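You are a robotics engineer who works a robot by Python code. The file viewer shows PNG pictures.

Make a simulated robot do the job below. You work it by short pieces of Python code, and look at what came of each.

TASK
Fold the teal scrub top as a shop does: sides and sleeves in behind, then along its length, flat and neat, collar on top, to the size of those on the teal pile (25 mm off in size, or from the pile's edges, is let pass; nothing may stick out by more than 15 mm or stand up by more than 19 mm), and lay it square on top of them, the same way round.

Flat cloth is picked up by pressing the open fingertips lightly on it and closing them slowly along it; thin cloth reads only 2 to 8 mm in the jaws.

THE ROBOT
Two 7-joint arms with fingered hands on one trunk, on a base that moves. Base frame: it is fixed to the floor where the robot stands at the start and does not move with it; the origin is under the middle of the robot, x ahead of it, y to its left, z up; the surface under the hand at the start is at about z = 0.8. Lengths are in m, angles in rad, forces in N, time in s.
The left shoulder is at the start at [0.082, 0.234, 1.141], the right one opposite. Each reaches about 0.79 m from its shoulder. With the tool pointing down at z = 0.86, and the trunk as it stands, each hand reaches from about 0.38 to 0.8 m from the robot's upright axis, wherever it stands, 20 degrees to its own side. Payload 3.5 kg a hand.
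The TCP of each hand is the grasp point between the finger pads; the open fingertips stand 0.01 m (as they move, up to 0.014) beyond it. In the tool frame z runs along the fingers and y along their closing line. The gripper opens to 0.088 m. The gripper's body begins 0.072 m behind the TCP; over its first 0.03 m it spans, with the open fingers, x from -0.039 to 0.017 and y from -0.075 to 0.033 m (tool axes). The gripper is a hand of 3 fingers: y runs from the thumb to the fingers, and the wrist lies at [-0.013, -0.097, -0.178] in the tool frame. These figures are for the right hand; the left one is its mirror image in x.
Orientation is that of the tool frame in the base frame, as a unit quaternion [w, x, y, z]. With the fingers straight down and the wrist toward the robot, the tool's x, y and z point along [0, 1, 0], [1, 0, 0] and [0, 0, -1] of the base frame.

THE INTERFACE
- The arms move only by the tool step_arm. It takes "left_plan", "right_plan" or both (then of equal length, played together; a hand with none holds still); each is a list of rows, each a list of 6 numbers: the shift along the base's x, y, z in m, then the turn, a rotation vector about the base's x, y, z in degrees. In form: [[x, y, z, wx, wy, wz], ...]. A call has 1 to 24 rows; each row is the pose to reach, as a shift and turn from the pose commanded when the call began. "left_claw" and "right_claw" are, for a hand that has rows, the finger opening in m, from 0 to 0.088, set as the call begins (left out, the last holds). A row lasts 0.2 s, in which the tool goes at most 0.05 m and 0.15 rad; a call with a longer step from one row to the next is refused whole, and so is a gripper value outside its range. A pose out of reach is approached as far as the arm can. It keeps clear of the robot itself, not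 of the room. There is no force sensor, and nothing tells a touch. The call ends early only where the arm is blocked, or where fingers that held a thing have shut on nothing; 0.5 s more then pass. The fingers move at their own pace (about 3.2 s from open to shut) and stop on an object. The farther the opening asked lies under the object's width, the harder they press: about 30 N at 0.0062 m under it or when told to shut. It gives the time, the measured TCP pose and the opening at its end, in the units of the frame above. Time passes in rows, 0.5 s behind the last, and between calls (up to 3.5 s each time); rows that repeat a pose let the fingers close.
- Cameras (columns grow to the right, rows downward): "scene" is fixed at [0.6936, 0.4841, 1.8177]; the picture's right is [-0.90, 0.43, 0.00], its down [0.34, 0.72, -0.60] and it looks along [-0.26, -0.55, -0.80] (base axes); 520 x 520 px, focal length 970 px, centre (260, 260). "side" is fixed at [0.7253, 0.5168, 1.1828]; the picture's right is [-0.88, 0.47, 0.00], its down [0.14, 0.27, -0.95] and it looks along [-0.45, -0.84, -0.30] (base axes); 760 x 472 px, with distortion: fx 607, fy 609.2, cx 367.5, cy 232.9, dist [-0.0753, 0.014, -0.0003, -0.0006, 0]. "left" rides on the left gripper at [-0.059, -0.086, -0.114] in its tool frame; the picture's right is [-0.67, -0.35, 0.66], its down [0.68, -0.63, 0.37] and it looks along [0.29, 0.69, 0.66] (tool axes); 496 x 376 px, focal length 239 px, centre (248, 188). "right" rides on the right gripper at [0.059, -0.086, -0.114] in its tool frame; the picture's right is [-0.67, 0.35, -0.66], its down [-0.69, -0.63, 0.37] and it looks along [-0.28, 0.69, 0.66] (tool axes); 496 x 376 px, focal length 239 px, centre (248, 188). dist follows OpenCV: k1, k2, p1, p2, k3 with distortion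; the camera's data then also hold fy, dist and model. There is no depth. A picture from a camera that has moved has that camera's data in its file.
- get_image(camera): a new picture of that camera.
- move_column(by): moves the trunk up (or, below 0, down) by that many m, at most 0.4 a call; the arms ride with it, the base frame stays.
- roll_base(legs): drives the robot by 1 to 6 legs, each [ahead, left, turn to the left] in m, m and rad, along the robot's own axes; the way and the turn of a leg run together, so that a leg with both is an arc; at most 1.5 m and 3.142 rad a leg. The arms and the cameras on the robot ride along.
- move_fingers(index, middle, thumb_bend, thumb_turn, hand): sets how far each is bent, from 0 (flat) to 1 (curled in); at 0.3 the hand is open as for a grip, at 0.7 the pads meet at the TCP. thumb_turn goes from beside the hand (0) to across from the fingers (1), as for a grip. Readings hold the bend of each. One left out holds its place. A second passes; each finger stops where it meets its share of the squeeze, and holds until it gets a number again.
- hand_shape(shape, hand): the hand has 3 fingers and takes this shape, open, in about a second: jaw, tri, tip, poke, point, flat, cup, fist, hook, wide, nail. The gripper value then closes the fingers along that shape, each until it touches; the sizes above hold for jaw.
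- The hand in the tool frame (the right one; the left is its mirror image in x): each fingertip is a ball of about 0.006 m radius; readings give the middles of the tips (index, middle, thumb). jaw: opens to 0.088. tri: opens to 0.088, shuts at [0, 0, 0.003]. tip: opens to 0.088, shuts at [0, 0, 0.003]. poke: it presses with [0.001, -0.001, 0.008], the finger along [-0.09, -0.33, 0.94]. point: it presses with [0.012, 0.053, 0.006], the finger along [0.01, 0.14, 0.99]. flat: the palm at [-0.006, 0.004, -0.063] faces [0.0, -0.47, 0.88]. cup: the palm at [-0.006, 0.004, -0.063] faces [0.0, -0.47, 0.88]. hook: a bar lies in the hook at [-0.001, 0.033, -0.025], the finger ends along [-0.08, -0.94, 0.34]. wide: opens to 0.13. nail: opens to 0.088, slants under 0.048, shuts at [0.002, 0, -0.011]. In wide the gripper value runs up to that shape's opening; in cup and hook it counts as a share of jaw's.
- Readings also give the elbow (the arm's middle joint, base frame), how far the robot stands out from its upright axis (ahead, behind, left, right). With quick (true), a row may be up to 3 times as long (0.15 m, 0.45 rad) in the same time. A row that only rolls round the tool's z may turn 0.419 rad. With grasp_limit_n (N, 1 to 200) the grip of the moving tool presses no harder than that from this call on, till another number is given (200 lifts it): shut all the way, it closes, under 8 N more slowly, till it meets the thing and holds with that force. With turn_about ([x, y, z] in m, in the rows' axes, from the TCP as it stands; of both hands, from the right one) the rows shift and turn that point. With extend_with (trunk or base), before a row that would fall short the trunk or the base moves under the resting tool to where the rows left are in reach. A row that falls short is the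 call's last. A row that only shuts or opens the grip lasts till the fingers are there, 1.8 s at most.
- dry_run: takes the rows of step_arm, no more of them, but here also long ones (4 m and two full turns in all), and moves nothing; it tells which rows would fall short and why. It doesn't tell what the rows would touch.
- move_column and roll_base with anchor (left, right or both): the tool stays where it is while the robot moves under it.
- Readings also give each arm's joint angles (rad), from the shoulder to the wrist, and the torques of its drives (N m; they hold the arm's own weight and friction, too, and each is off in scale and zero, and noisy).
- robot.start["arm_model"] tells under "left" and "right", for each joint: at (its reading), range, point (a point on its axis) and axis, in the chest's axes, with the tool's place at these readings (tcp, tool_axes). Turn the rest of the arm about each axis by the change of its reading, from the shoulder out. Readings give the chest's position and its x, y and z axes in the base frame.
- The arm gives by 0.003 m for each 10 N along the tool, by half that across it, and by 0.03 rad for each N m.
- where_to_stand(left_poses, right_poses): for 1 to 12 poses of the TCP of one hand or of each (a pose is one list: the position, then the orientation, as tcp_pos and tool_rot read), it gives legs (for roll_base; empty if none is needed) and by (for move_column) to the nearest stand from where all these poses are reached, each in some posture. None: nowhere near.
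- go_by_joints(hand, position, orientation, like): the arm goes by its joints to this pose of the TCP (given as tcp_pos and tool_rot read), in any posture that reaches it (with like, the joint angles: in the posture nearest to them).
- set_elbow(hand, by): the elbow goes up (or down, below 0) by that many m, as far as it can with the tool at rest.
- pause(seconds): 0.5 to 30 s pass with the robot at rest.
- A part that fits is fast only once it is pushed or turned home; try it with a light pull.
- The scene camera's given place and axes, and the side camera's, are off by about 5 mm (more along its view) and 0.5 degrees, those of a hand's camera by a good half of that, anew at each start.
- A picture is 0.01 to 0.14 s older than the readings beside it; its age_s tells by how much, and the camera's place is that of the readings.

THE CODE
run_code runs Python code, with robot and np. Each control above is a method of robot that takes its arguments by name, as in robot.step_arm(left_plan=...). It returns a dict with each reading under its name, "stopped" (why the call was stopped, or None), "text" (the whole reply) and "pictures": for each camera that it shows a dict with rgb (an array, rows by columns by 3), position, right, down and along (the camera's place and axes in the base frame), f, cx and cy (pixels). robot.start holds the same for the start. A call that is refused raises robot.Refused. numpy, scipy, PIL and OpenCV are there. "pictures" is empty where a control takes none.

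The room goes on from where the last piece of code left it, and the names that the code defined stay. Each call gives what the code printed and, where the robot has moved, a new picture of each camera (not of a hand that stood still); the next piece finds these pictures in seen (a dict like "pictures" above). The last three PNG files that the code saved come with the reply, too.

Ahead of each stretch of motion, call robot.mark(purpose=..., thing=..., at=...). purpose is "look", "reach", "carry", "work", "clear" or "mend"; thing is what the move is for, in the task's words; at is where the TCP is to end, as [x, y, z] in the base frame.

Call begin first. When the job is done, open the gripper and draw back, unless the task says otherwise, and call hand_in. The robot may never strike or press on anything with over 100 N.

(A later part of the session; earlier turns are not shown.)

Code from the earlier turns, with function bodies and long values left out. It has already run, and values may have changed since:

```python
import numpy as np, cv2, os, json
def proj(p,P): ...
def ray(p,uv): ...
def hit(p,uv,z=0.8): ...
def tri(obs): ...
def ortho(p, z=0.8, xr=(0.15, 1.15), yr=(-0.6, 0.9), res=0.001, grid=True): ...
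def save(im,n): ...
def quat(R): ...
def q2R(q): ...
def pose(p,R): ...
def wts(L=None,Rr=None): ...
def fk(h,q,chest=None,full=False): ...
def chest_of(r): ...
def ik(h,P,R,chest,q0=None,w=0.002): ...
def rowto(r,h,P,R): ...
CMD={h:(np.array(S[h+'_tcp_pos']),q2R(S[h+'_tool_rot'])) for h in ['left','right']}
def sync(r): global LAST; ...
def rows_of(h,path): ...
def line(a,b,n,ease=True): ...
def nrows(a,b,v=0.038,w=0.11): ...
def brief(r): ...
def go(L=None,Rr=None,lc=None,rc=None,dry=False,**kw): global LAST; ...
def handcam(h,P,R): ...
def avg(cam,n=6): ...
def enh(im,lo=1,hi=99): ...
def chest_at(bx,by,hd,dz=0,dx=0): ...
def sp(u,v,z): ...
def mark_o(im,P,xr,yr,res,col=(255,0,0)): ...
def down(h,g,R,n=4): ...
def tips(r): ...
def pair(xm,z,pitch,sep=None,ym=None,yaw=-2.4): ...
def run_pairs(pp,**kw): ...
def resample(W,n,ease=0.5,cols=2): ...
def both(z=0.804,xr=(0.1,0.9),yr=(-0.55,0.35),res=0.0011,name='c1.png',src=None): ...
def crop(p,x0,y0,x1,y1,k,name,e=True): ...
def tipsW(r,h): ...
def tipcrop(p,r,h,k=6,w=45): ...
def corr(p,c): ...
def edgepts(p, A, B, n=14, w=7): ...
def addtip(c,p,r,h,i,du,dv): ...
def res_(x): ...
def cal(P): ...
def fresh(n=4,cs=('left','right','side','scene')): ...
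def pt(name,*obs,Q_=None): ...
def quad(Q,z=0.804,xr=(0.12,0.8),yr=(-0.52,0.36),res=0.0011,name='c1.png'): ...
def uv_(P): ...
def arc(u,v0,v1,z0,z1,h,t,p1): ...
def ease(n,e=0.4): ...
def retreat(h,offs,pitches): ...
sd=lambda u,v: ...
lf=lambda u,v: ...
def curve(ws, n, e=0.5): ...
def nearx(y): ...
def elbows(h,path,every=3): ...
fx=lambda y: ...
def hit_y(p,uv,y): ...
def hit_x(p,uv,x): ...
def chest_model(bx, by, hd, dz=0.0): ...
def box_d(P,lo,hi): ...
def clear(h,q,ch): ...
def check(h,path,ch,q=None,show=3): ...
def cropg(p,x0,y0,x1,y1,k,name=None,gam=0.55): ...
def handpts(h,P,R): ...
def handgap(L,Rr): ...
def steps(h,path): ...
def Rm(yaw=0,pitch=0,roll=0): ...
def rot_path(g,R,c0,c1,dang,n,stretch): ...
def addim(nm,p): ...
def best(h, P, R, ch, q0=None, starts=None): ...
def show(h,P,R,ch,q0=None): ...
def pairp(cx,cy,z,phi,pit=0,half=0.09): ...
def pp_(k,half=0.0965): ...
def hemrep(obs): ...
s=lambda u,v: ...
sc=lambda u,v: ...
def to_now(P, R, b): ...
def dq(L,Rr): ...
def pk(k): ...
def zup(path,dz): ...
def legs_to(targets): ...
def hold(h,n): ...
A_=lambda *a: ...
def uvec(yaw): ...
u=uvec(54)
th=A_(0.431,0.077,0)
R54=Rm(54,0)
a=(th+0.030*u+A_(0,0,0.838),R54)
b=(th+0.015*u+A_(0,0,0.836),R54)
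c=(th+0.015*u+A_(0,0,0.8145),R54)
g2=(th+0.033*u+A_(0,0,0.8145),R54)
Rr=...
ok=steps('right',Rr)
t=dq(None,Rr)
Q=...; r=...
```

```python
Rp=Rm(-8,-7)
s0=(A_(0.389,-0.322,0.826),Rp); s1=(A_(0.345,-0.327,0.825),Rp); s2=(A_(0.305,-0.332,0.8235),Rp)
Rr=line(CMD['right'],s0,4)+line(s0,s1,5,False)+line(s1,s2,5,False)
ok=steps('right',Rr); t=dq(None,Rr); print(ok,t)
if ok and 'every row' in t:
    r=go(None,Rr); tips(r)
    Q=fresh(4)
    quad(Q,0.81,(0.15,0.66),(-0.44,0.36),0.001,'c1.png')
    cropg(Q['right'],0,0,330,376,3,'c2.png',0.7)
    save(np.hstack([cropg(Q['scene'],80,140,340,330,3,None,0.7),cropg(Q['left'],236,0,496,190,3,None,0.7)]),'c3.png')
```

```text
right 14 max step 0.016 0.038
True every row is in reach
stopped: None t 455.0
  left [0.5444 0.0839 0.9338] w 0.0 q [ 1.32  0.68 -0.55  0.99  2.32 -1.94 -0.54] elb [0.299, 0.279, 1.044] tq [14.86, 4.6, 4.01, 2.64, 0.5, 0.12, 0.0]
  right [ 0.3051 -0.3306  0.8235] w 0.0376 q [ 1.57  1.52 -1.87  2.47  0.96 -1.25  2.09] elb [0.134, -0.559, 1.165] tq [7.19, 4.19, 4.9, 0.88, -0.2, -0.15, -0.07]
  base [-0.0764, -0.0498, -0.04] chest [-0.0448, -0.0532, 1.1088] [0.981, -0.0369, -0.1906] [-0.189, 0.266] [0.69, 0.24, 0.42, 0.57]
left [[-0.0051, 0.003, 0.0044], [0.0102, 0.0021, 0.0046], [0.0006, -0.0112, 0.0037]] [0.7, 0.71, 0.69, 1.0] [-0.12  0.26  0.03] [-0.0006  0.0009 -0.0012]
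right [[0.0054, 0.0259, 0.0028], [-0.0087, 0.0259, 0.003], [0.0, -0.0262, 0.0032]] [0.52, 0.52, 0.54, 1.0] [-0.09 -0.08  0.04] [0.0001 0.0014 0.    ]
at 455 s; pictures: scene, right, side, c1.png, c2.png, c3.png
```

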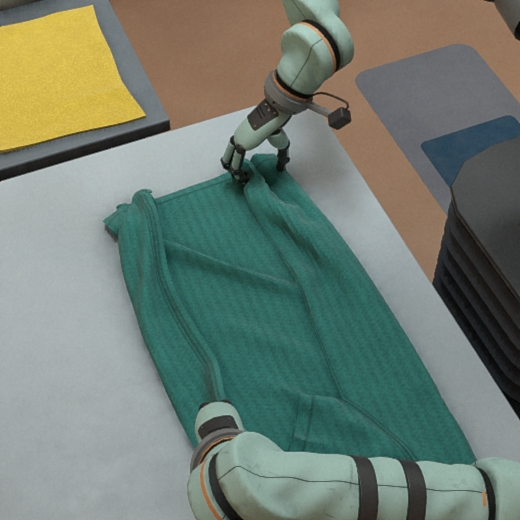

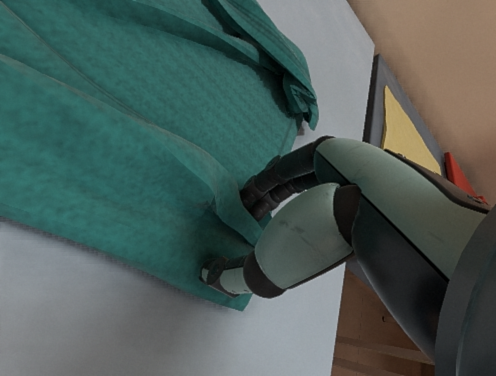

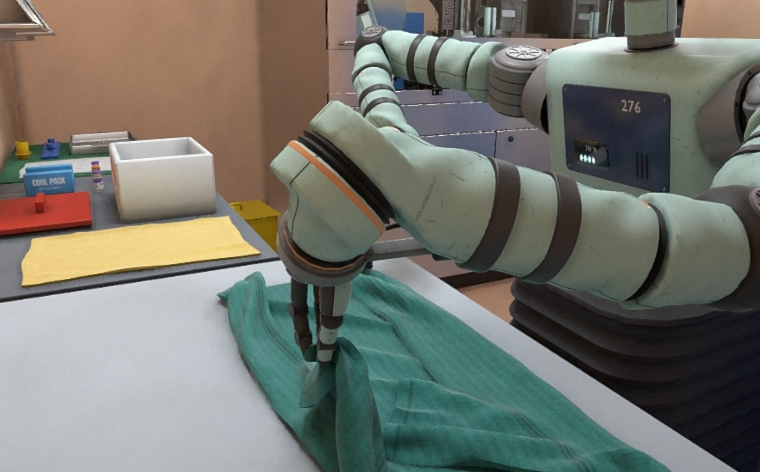

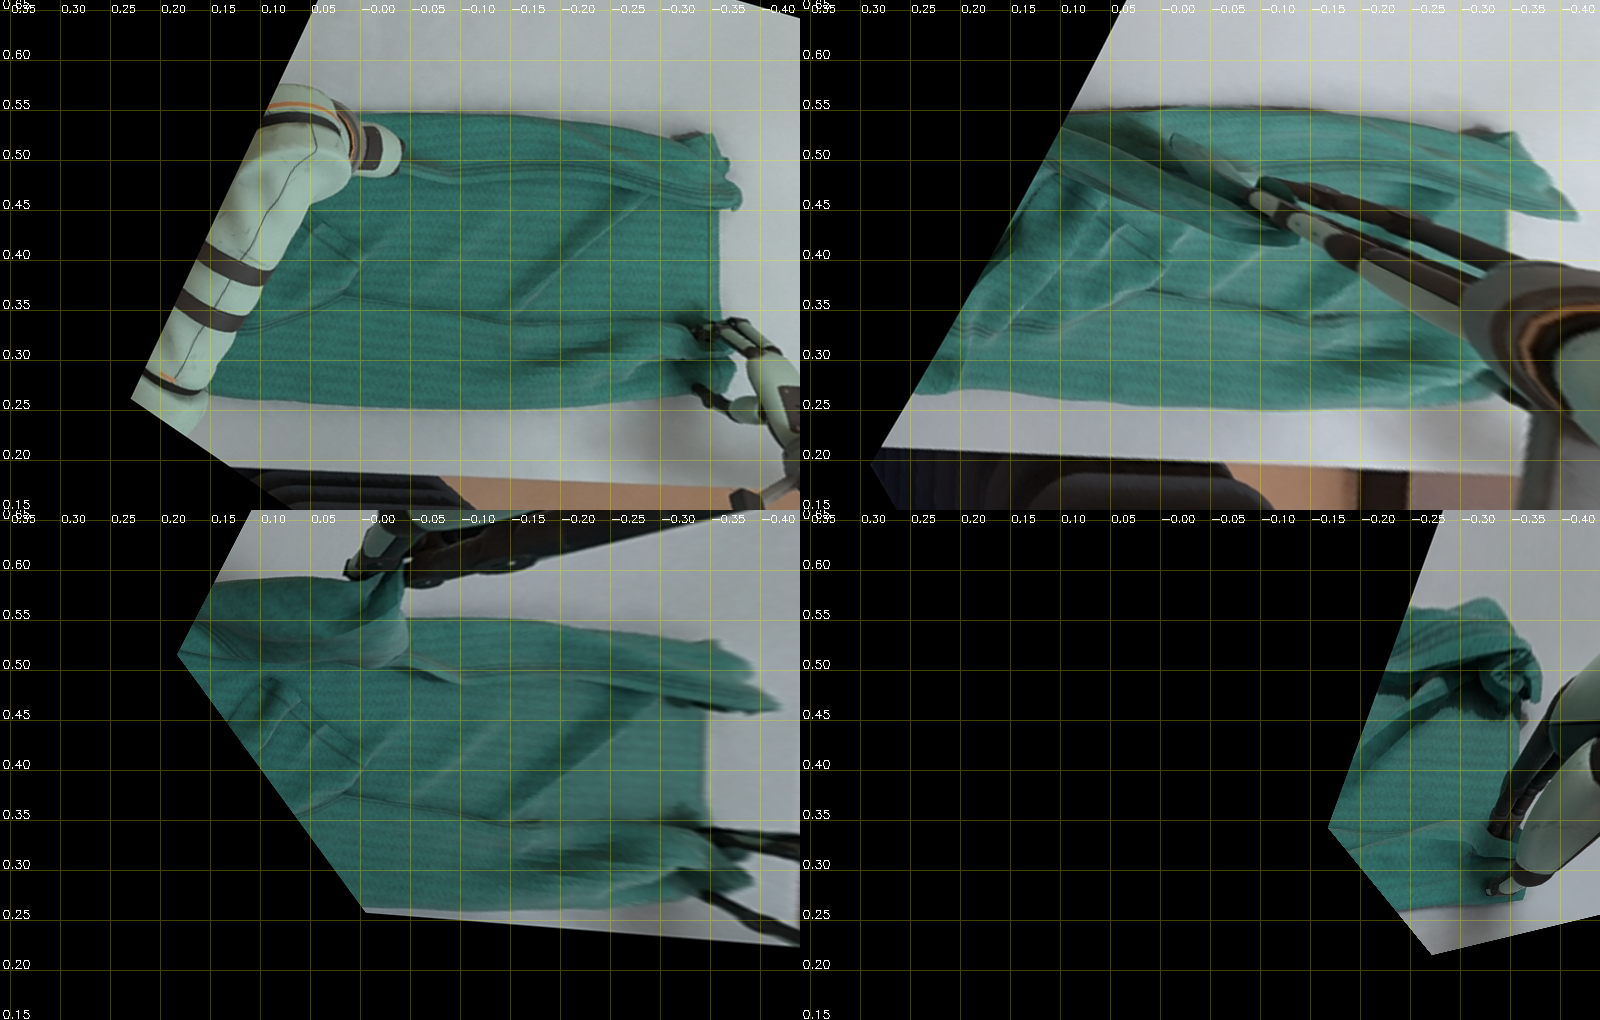

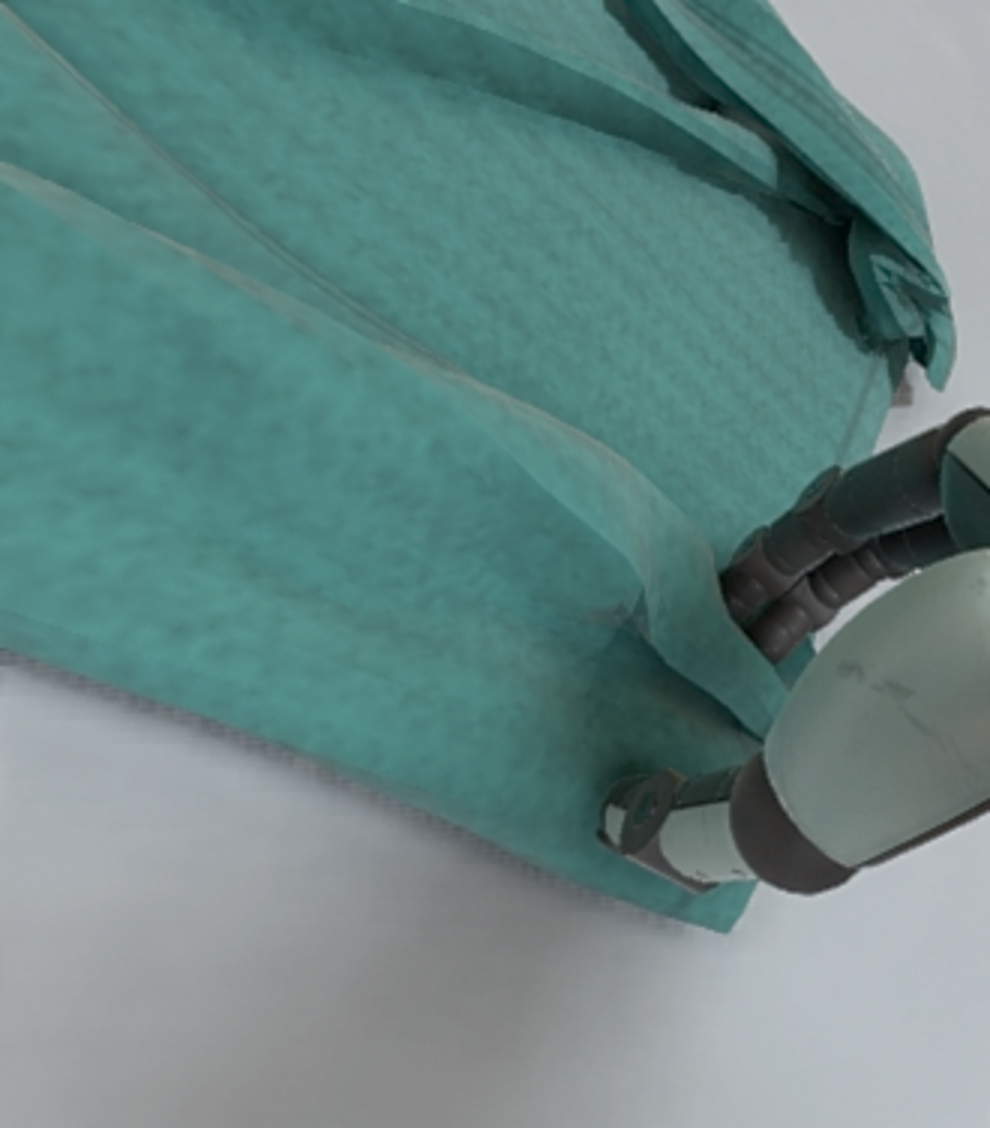

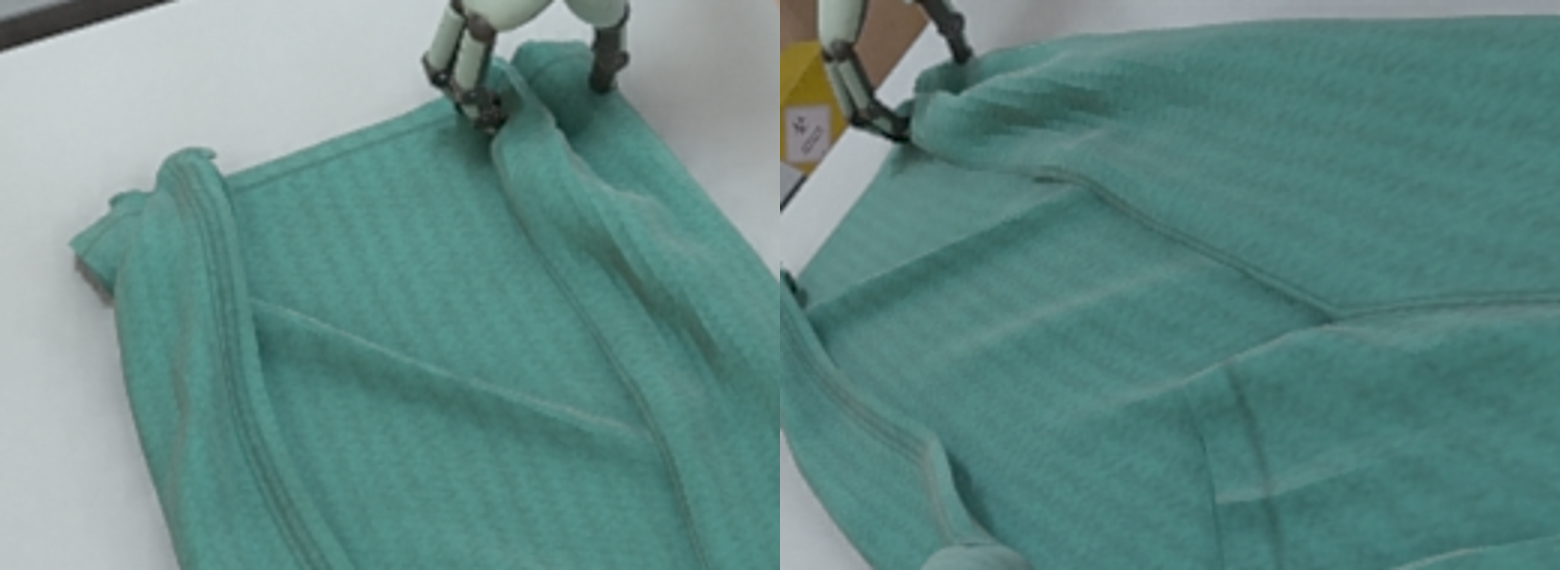

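```python
R70=Rm(72,0)
h0=(A_(0.318,-0.305,0.85),R70)
Rr=curve([CMD['right'],(A_(0.312,-0.33,0.848),Rm(0,-5)),h0],12)
ok=steps('right',Rr); t=dq(None,Rr); print(ok,t)
if ok and 'every row' in t:
    r=go(None,Rr,rc=0.06); tips(r)
    Q=fresh(4)
    quad(Q,0.81,(0.15,0.66),(-0.44,0.36),0.001,'c1.png')
    cropg(Q['right'],0,0,496,376,3,'c2.png',0.7)
    save(np.hstack([cropg(Q['scene'],80,140,340,330,3,None,0.7),cropg(Q['left'],236,0,496,190,3,None,0.7)]),'c3.png')
```

```text
right 12 max step 0.016 0.145
True every row is in reach
stopped: None t 457.9
  left [0.5444 0.0839 0.9339] w 0.0 q [ 1.31  0.68 -0.55  0.98  2.32 -1.94 -0.54] elb [0.298, 0.279, 1.046] tq [14.46, 4.33, 4.1, 2.75, 0.47, 0.17, 0.01]
  right [ 0.3182 -0.304   0.85  ] w 0.0583 q [ 1.67  1.6  -1.91  2.17  2.21 -0.54 -0.71] elb [0.116, -0.562, 1.184] tq [7.19, 3.67, 5.81, -0.11, 0.18, 0.13, -0.07]
  base [-0.0764, -0.0498, -0.04] chest [-0.0452, -0.0532, 1.1104] [0.9813, -0.0369, -0.1887] [-0.189, 0.266] [0.69, 0.24, 0.42, 0.58]
left [[-0.0043, 0.0033, 0.0036], [0.0102, 0.0021, 0.0046], [0.0006, -0.0112, 0.0037]] [0.7, 0.71, 0.69, 1.0] [-0.12  0.26  0.03] [-0.0006  0.0009 -0.0011]
right [[0.0047, 0.0361, 0.0038], [-0.0087, 0.0359, 0.003], [0.0003, -0.0368, 0.002]] [0.43, 0.43, 0.44, 0.99] [0.24 0.08 0.05] [0.0002 0.001  0.    ]
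at 458 s; pictures: scene, right, side, c1.png, c2.png, c3.png
```

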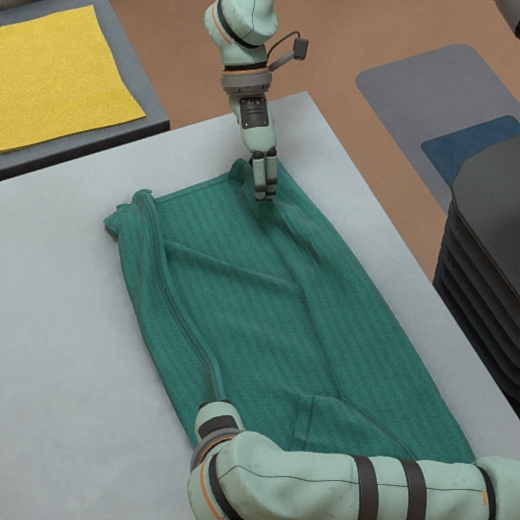

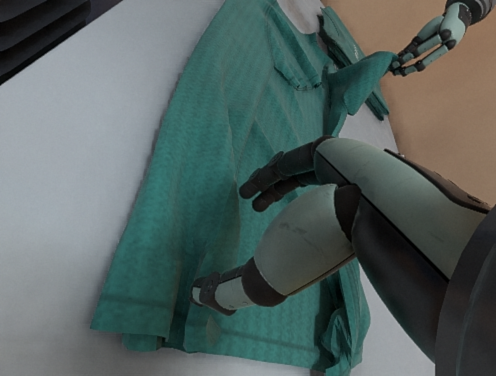

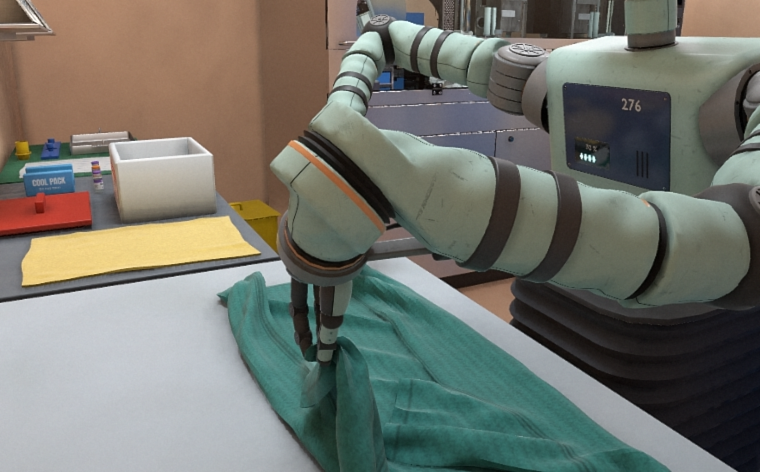

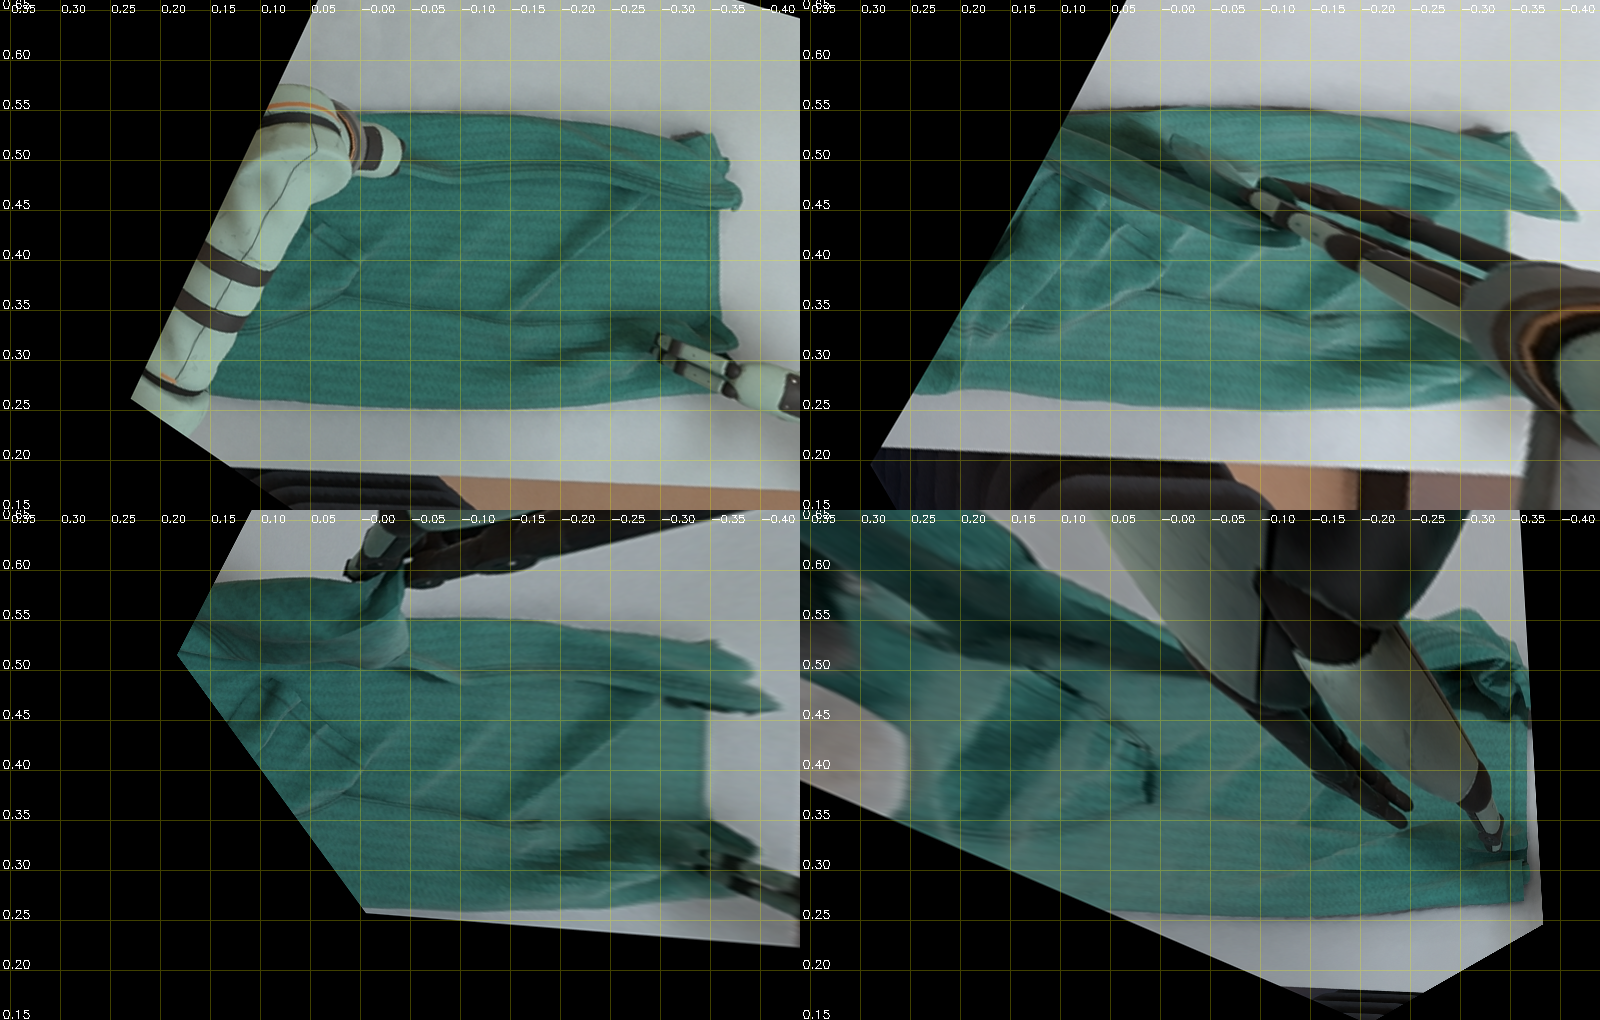

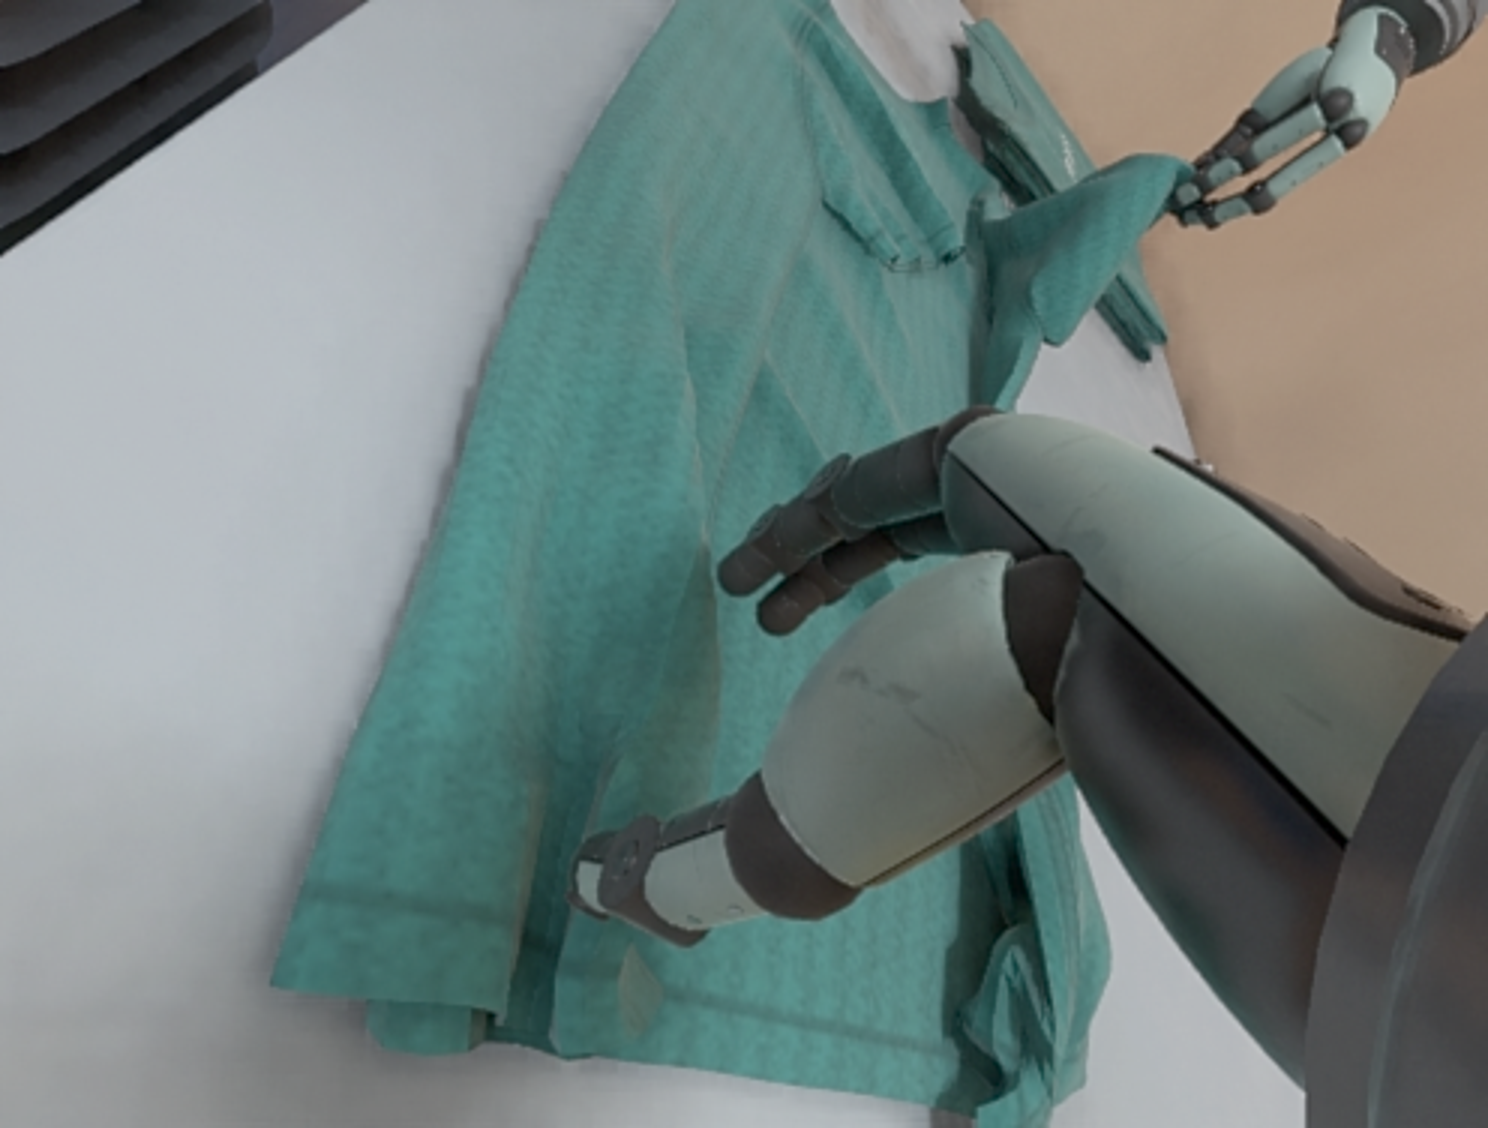

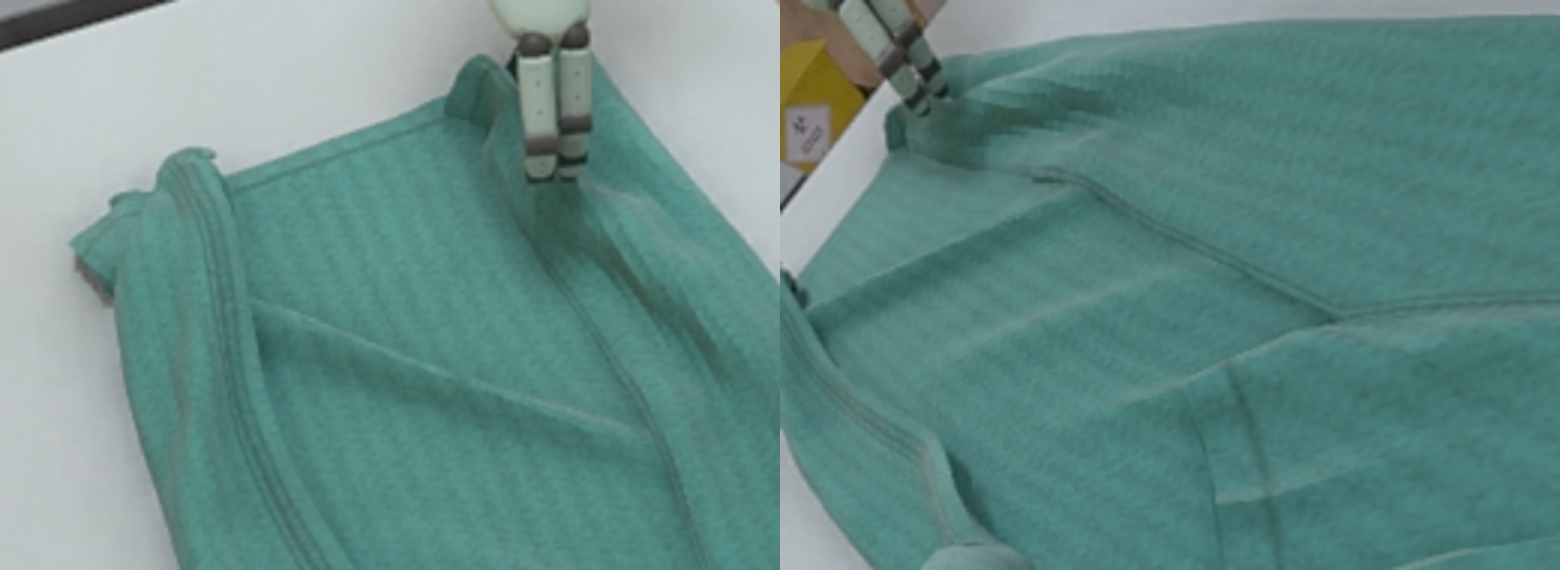

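```python
R88=Rm(88,0)
a=(A_(0.336,-0.303,0.843),R88); b=(A_(0.331,-0.303,0.8195),R88); c=(A_(0.275,-0.303,0.8195),R88)
Rr=line(CMD['right'],a,3)+line(a,b,3)+line(b,c,6,False)
Rr+=curve([c,(A_(0.275,-0.305,0.85),R88),(A_(0.37,-0.33,0.885),Rm(80,3)),(A_(0.455,-0.35,0.885),Rm(70,5))],12)
ok=steps('right',Rr); t=dq(None,Rr); print(ok,t)
if ok and 'every row' in t:
    r=go(None,Rr); tips(r)
    Q=fresh(4)
    quad(Q,0.81,(0.15,0.66),(-0.44,0.36),0.001,'c1.png')
    cropg(Q['right'],0,0,496,376,3,'c2.png',0.7)
    save(np.hstack([cropg(Q['scene'],80,140,340,330,3,None,0.7),cropg(Q['left'],236,0,496,190,3,None,0.7)]),'c3.png')
```

```text
right 24 max step 0.029 0.114
True every row is in reach
stopped: None t 463.1
  left [0.5446 0.0837 0.934 ] w 0.0 q [ 1.31  0.68 -0.55  0.99  2.32 -1.94 -0.54] elb [0.298, 0.279, 1.045] tq [14.09, 4.62, 4.1, 2.89, 0.46, 0.21, 0.0]
  right [ 0.4558 -0.3489  0.8854] w 0.0583 q [ 1.46  1.4  -1.49  1.56  2.67 -0.96 -0.93] elb [0.165, -0.544, 1.145] tq [9.97, 6.79, 6.5, -0.42, 0.22, 0.2, -0.09]
  base [-0.0764, -0.0498, -0.04] chest [-0.0443, -0.0533, 1.1098] [0.9811, -0.0369, -0.1901] [-0.189, 0.266] [0.69, 0.24, 0.42, 0.56]
left [[-0.0043, 0.0033, 0.0036], [0.0102, 0.0021, 0.0046], [0.0006, -0.0112, 0.0037]] [0.7, 0.71, 0.69, 1.0] [-0.12  0.26  0.03] [-0.0004  0.0007 -0.001 ]
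right [[0.0047, 0.0361, 0.0038], [-0.0087, 0.0359, 0.003], [0.0003, -0.0368, 0.002]] [0.43, 0.43, 0.44, 0.99] [0.02 0.06 0.06] [0.0008 0.0011 0.0004]
at 464 s; pictures: scene, right, side, c1.png, c2.png, c3.png
```

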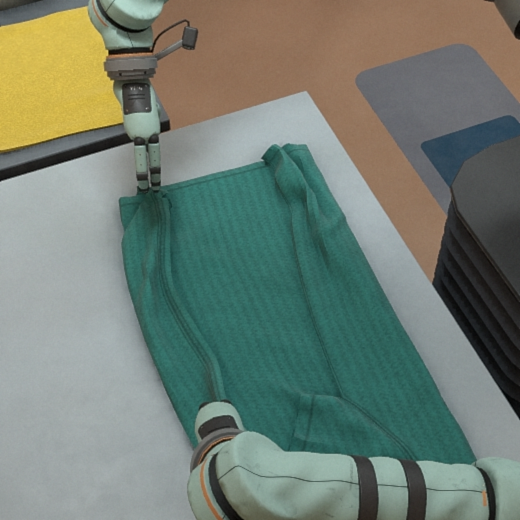

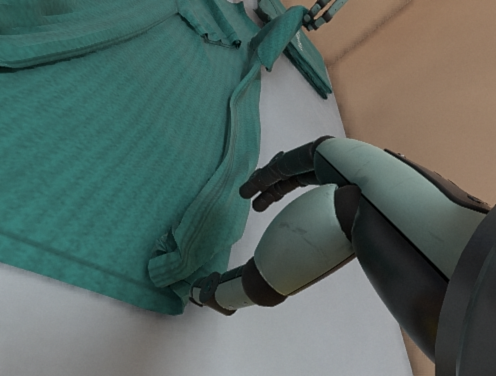

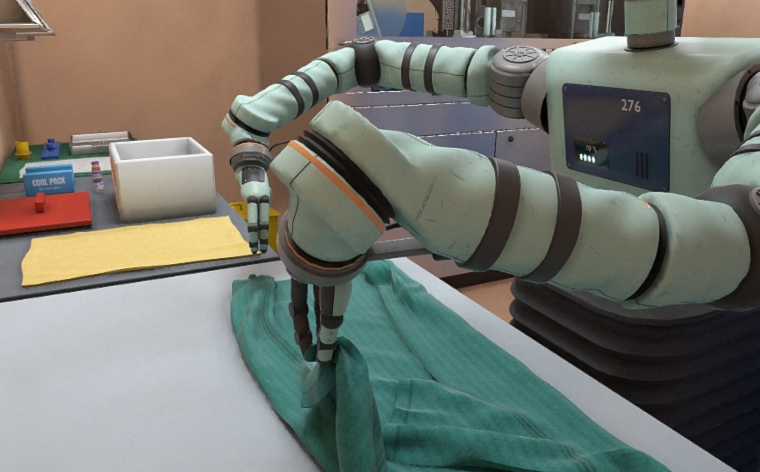

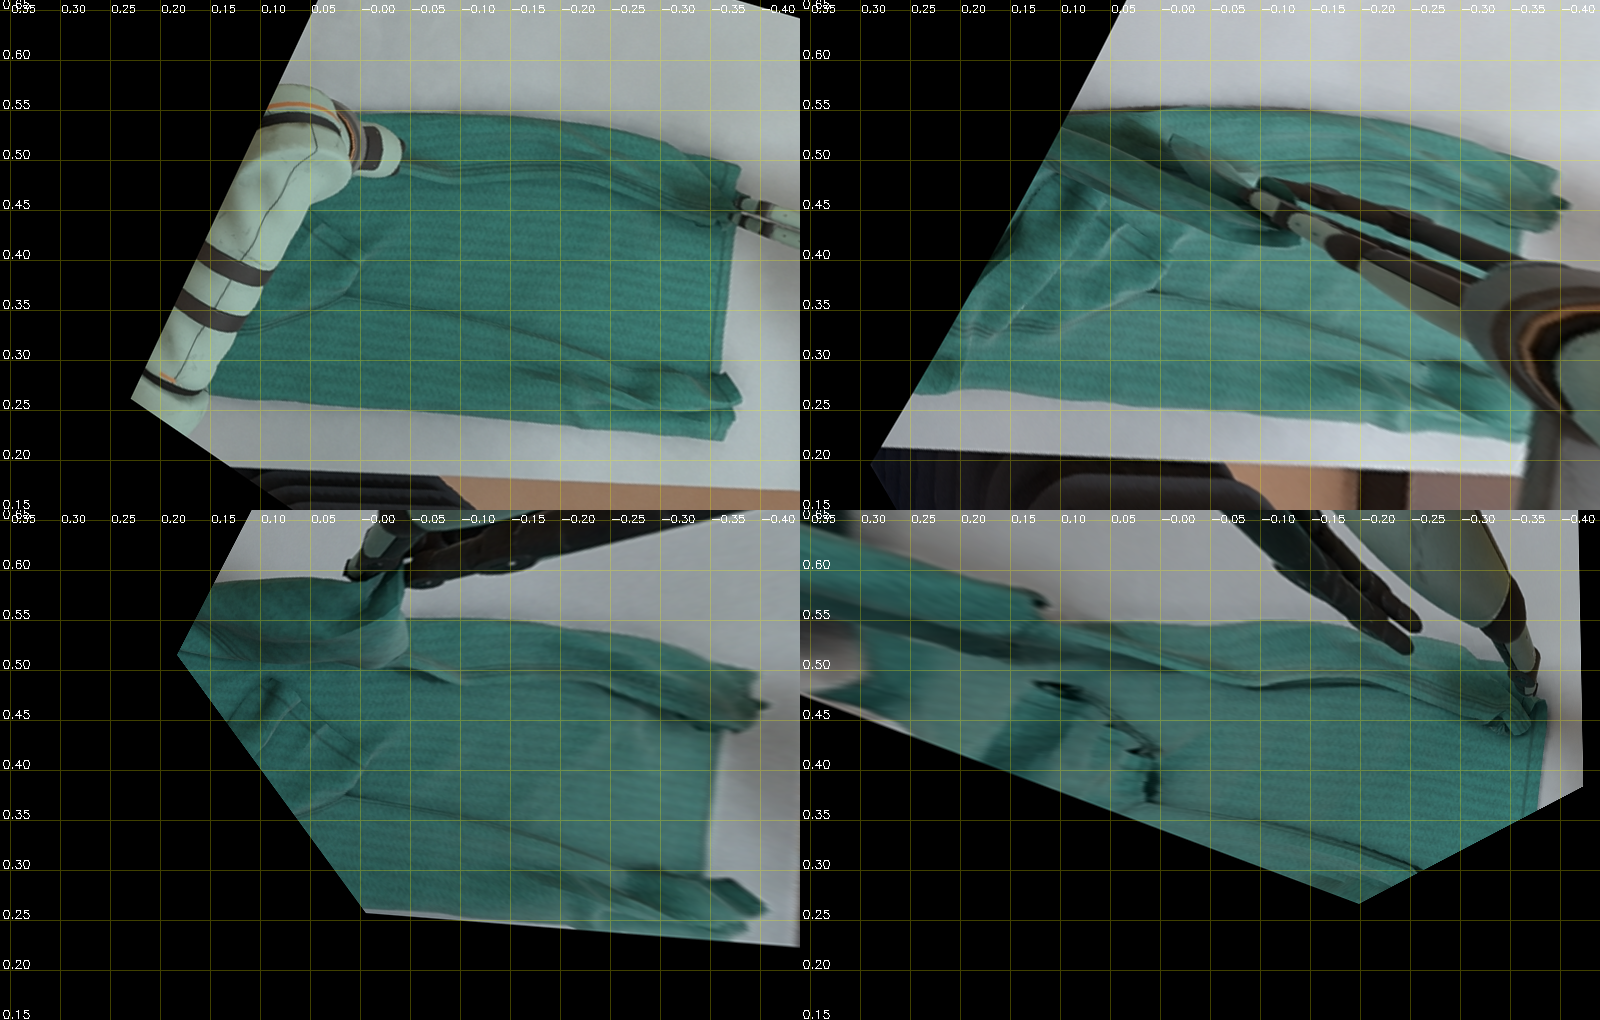

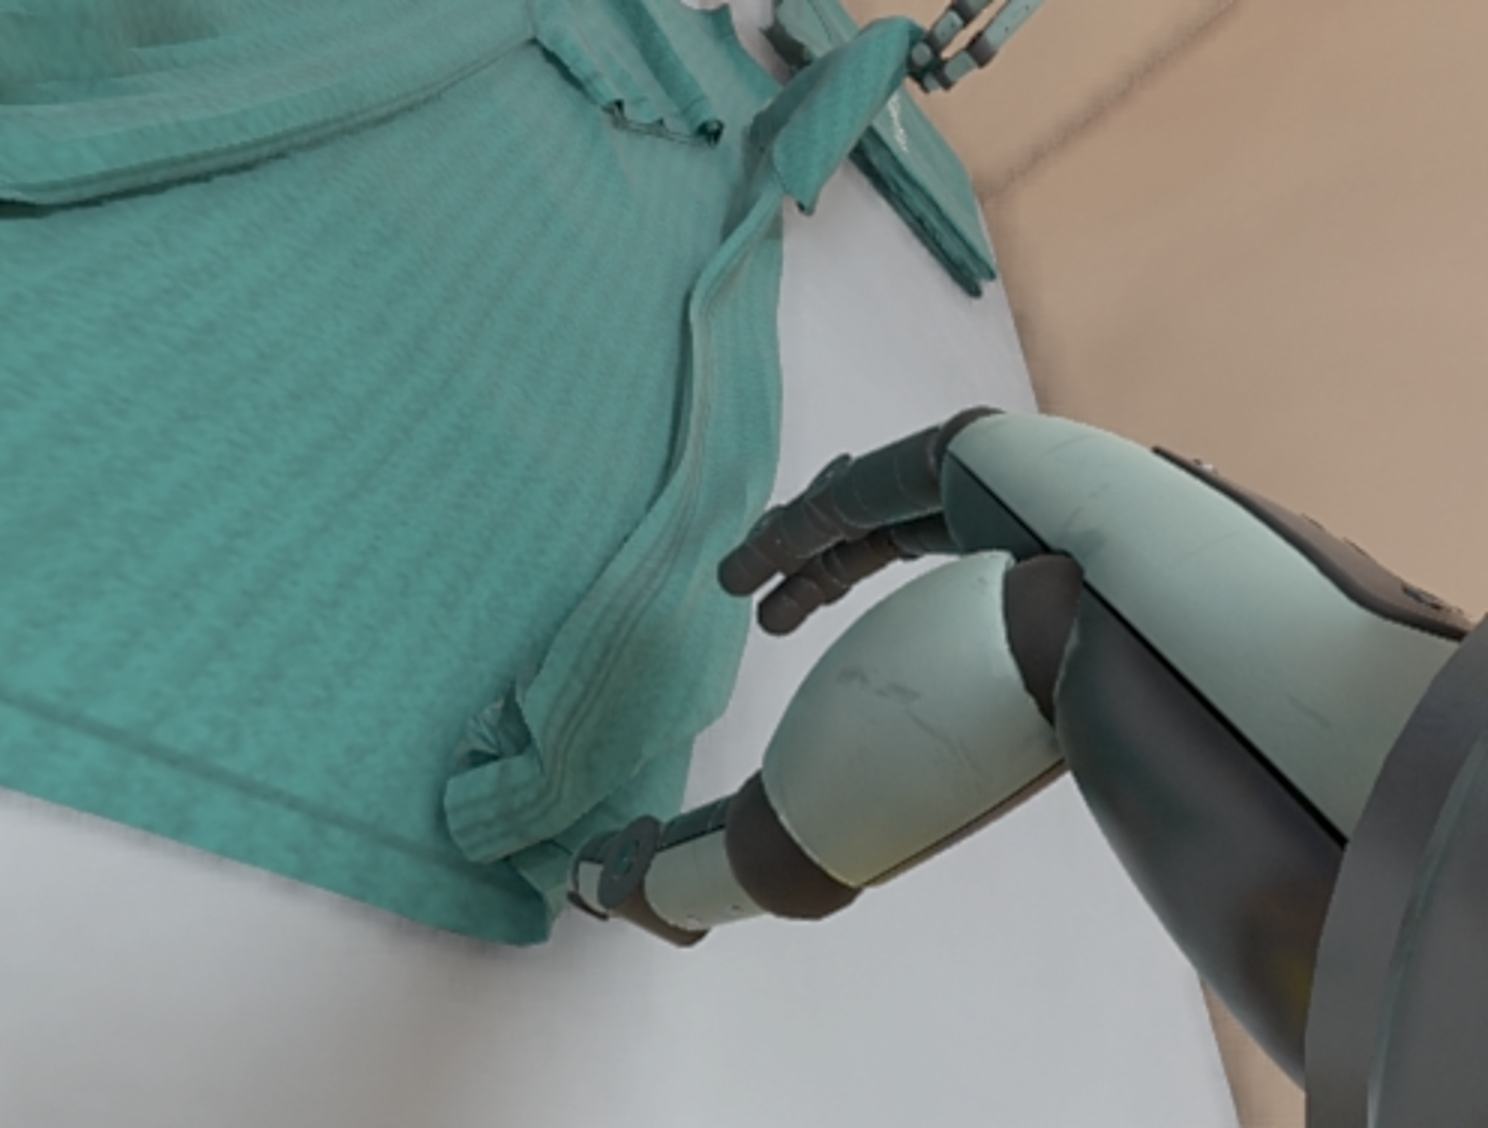

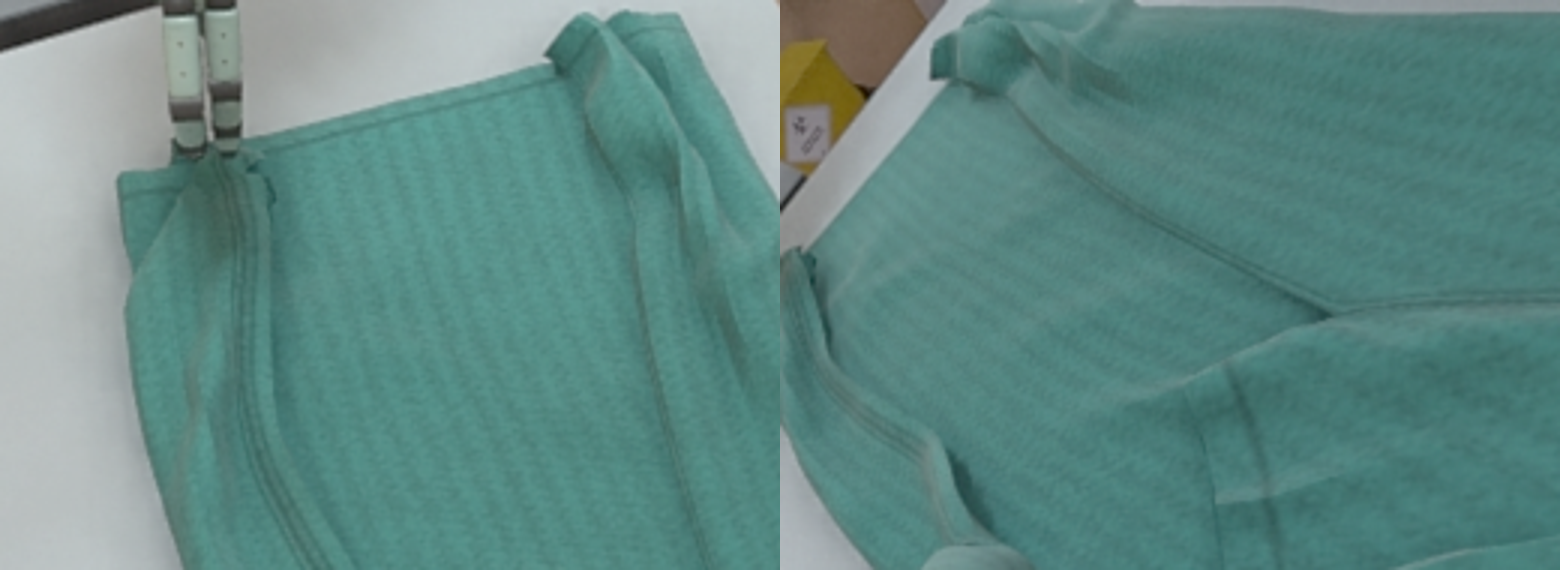

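```python
a=cropg(Q['right'],135,200,235,330,8,None,0.7)
b=cropg(Q['scene'],110,160,190,264,10,None,0.7)
save(np.hstack([a,b]),'c1.png')
a=cropg(Q['scene'],250,135,350,235,8,None,0.7)
b=cropg(Q['left'],275,0,375,100,8,None,0.7)
save(np.hstack([a,b]),'c2.png')
save(cropg(Q['side'],220,250,440,350,7,None,0.7),'c3.png')
```

```text
at 464 s; pictures: c1.png, c2.png, c3.png
```

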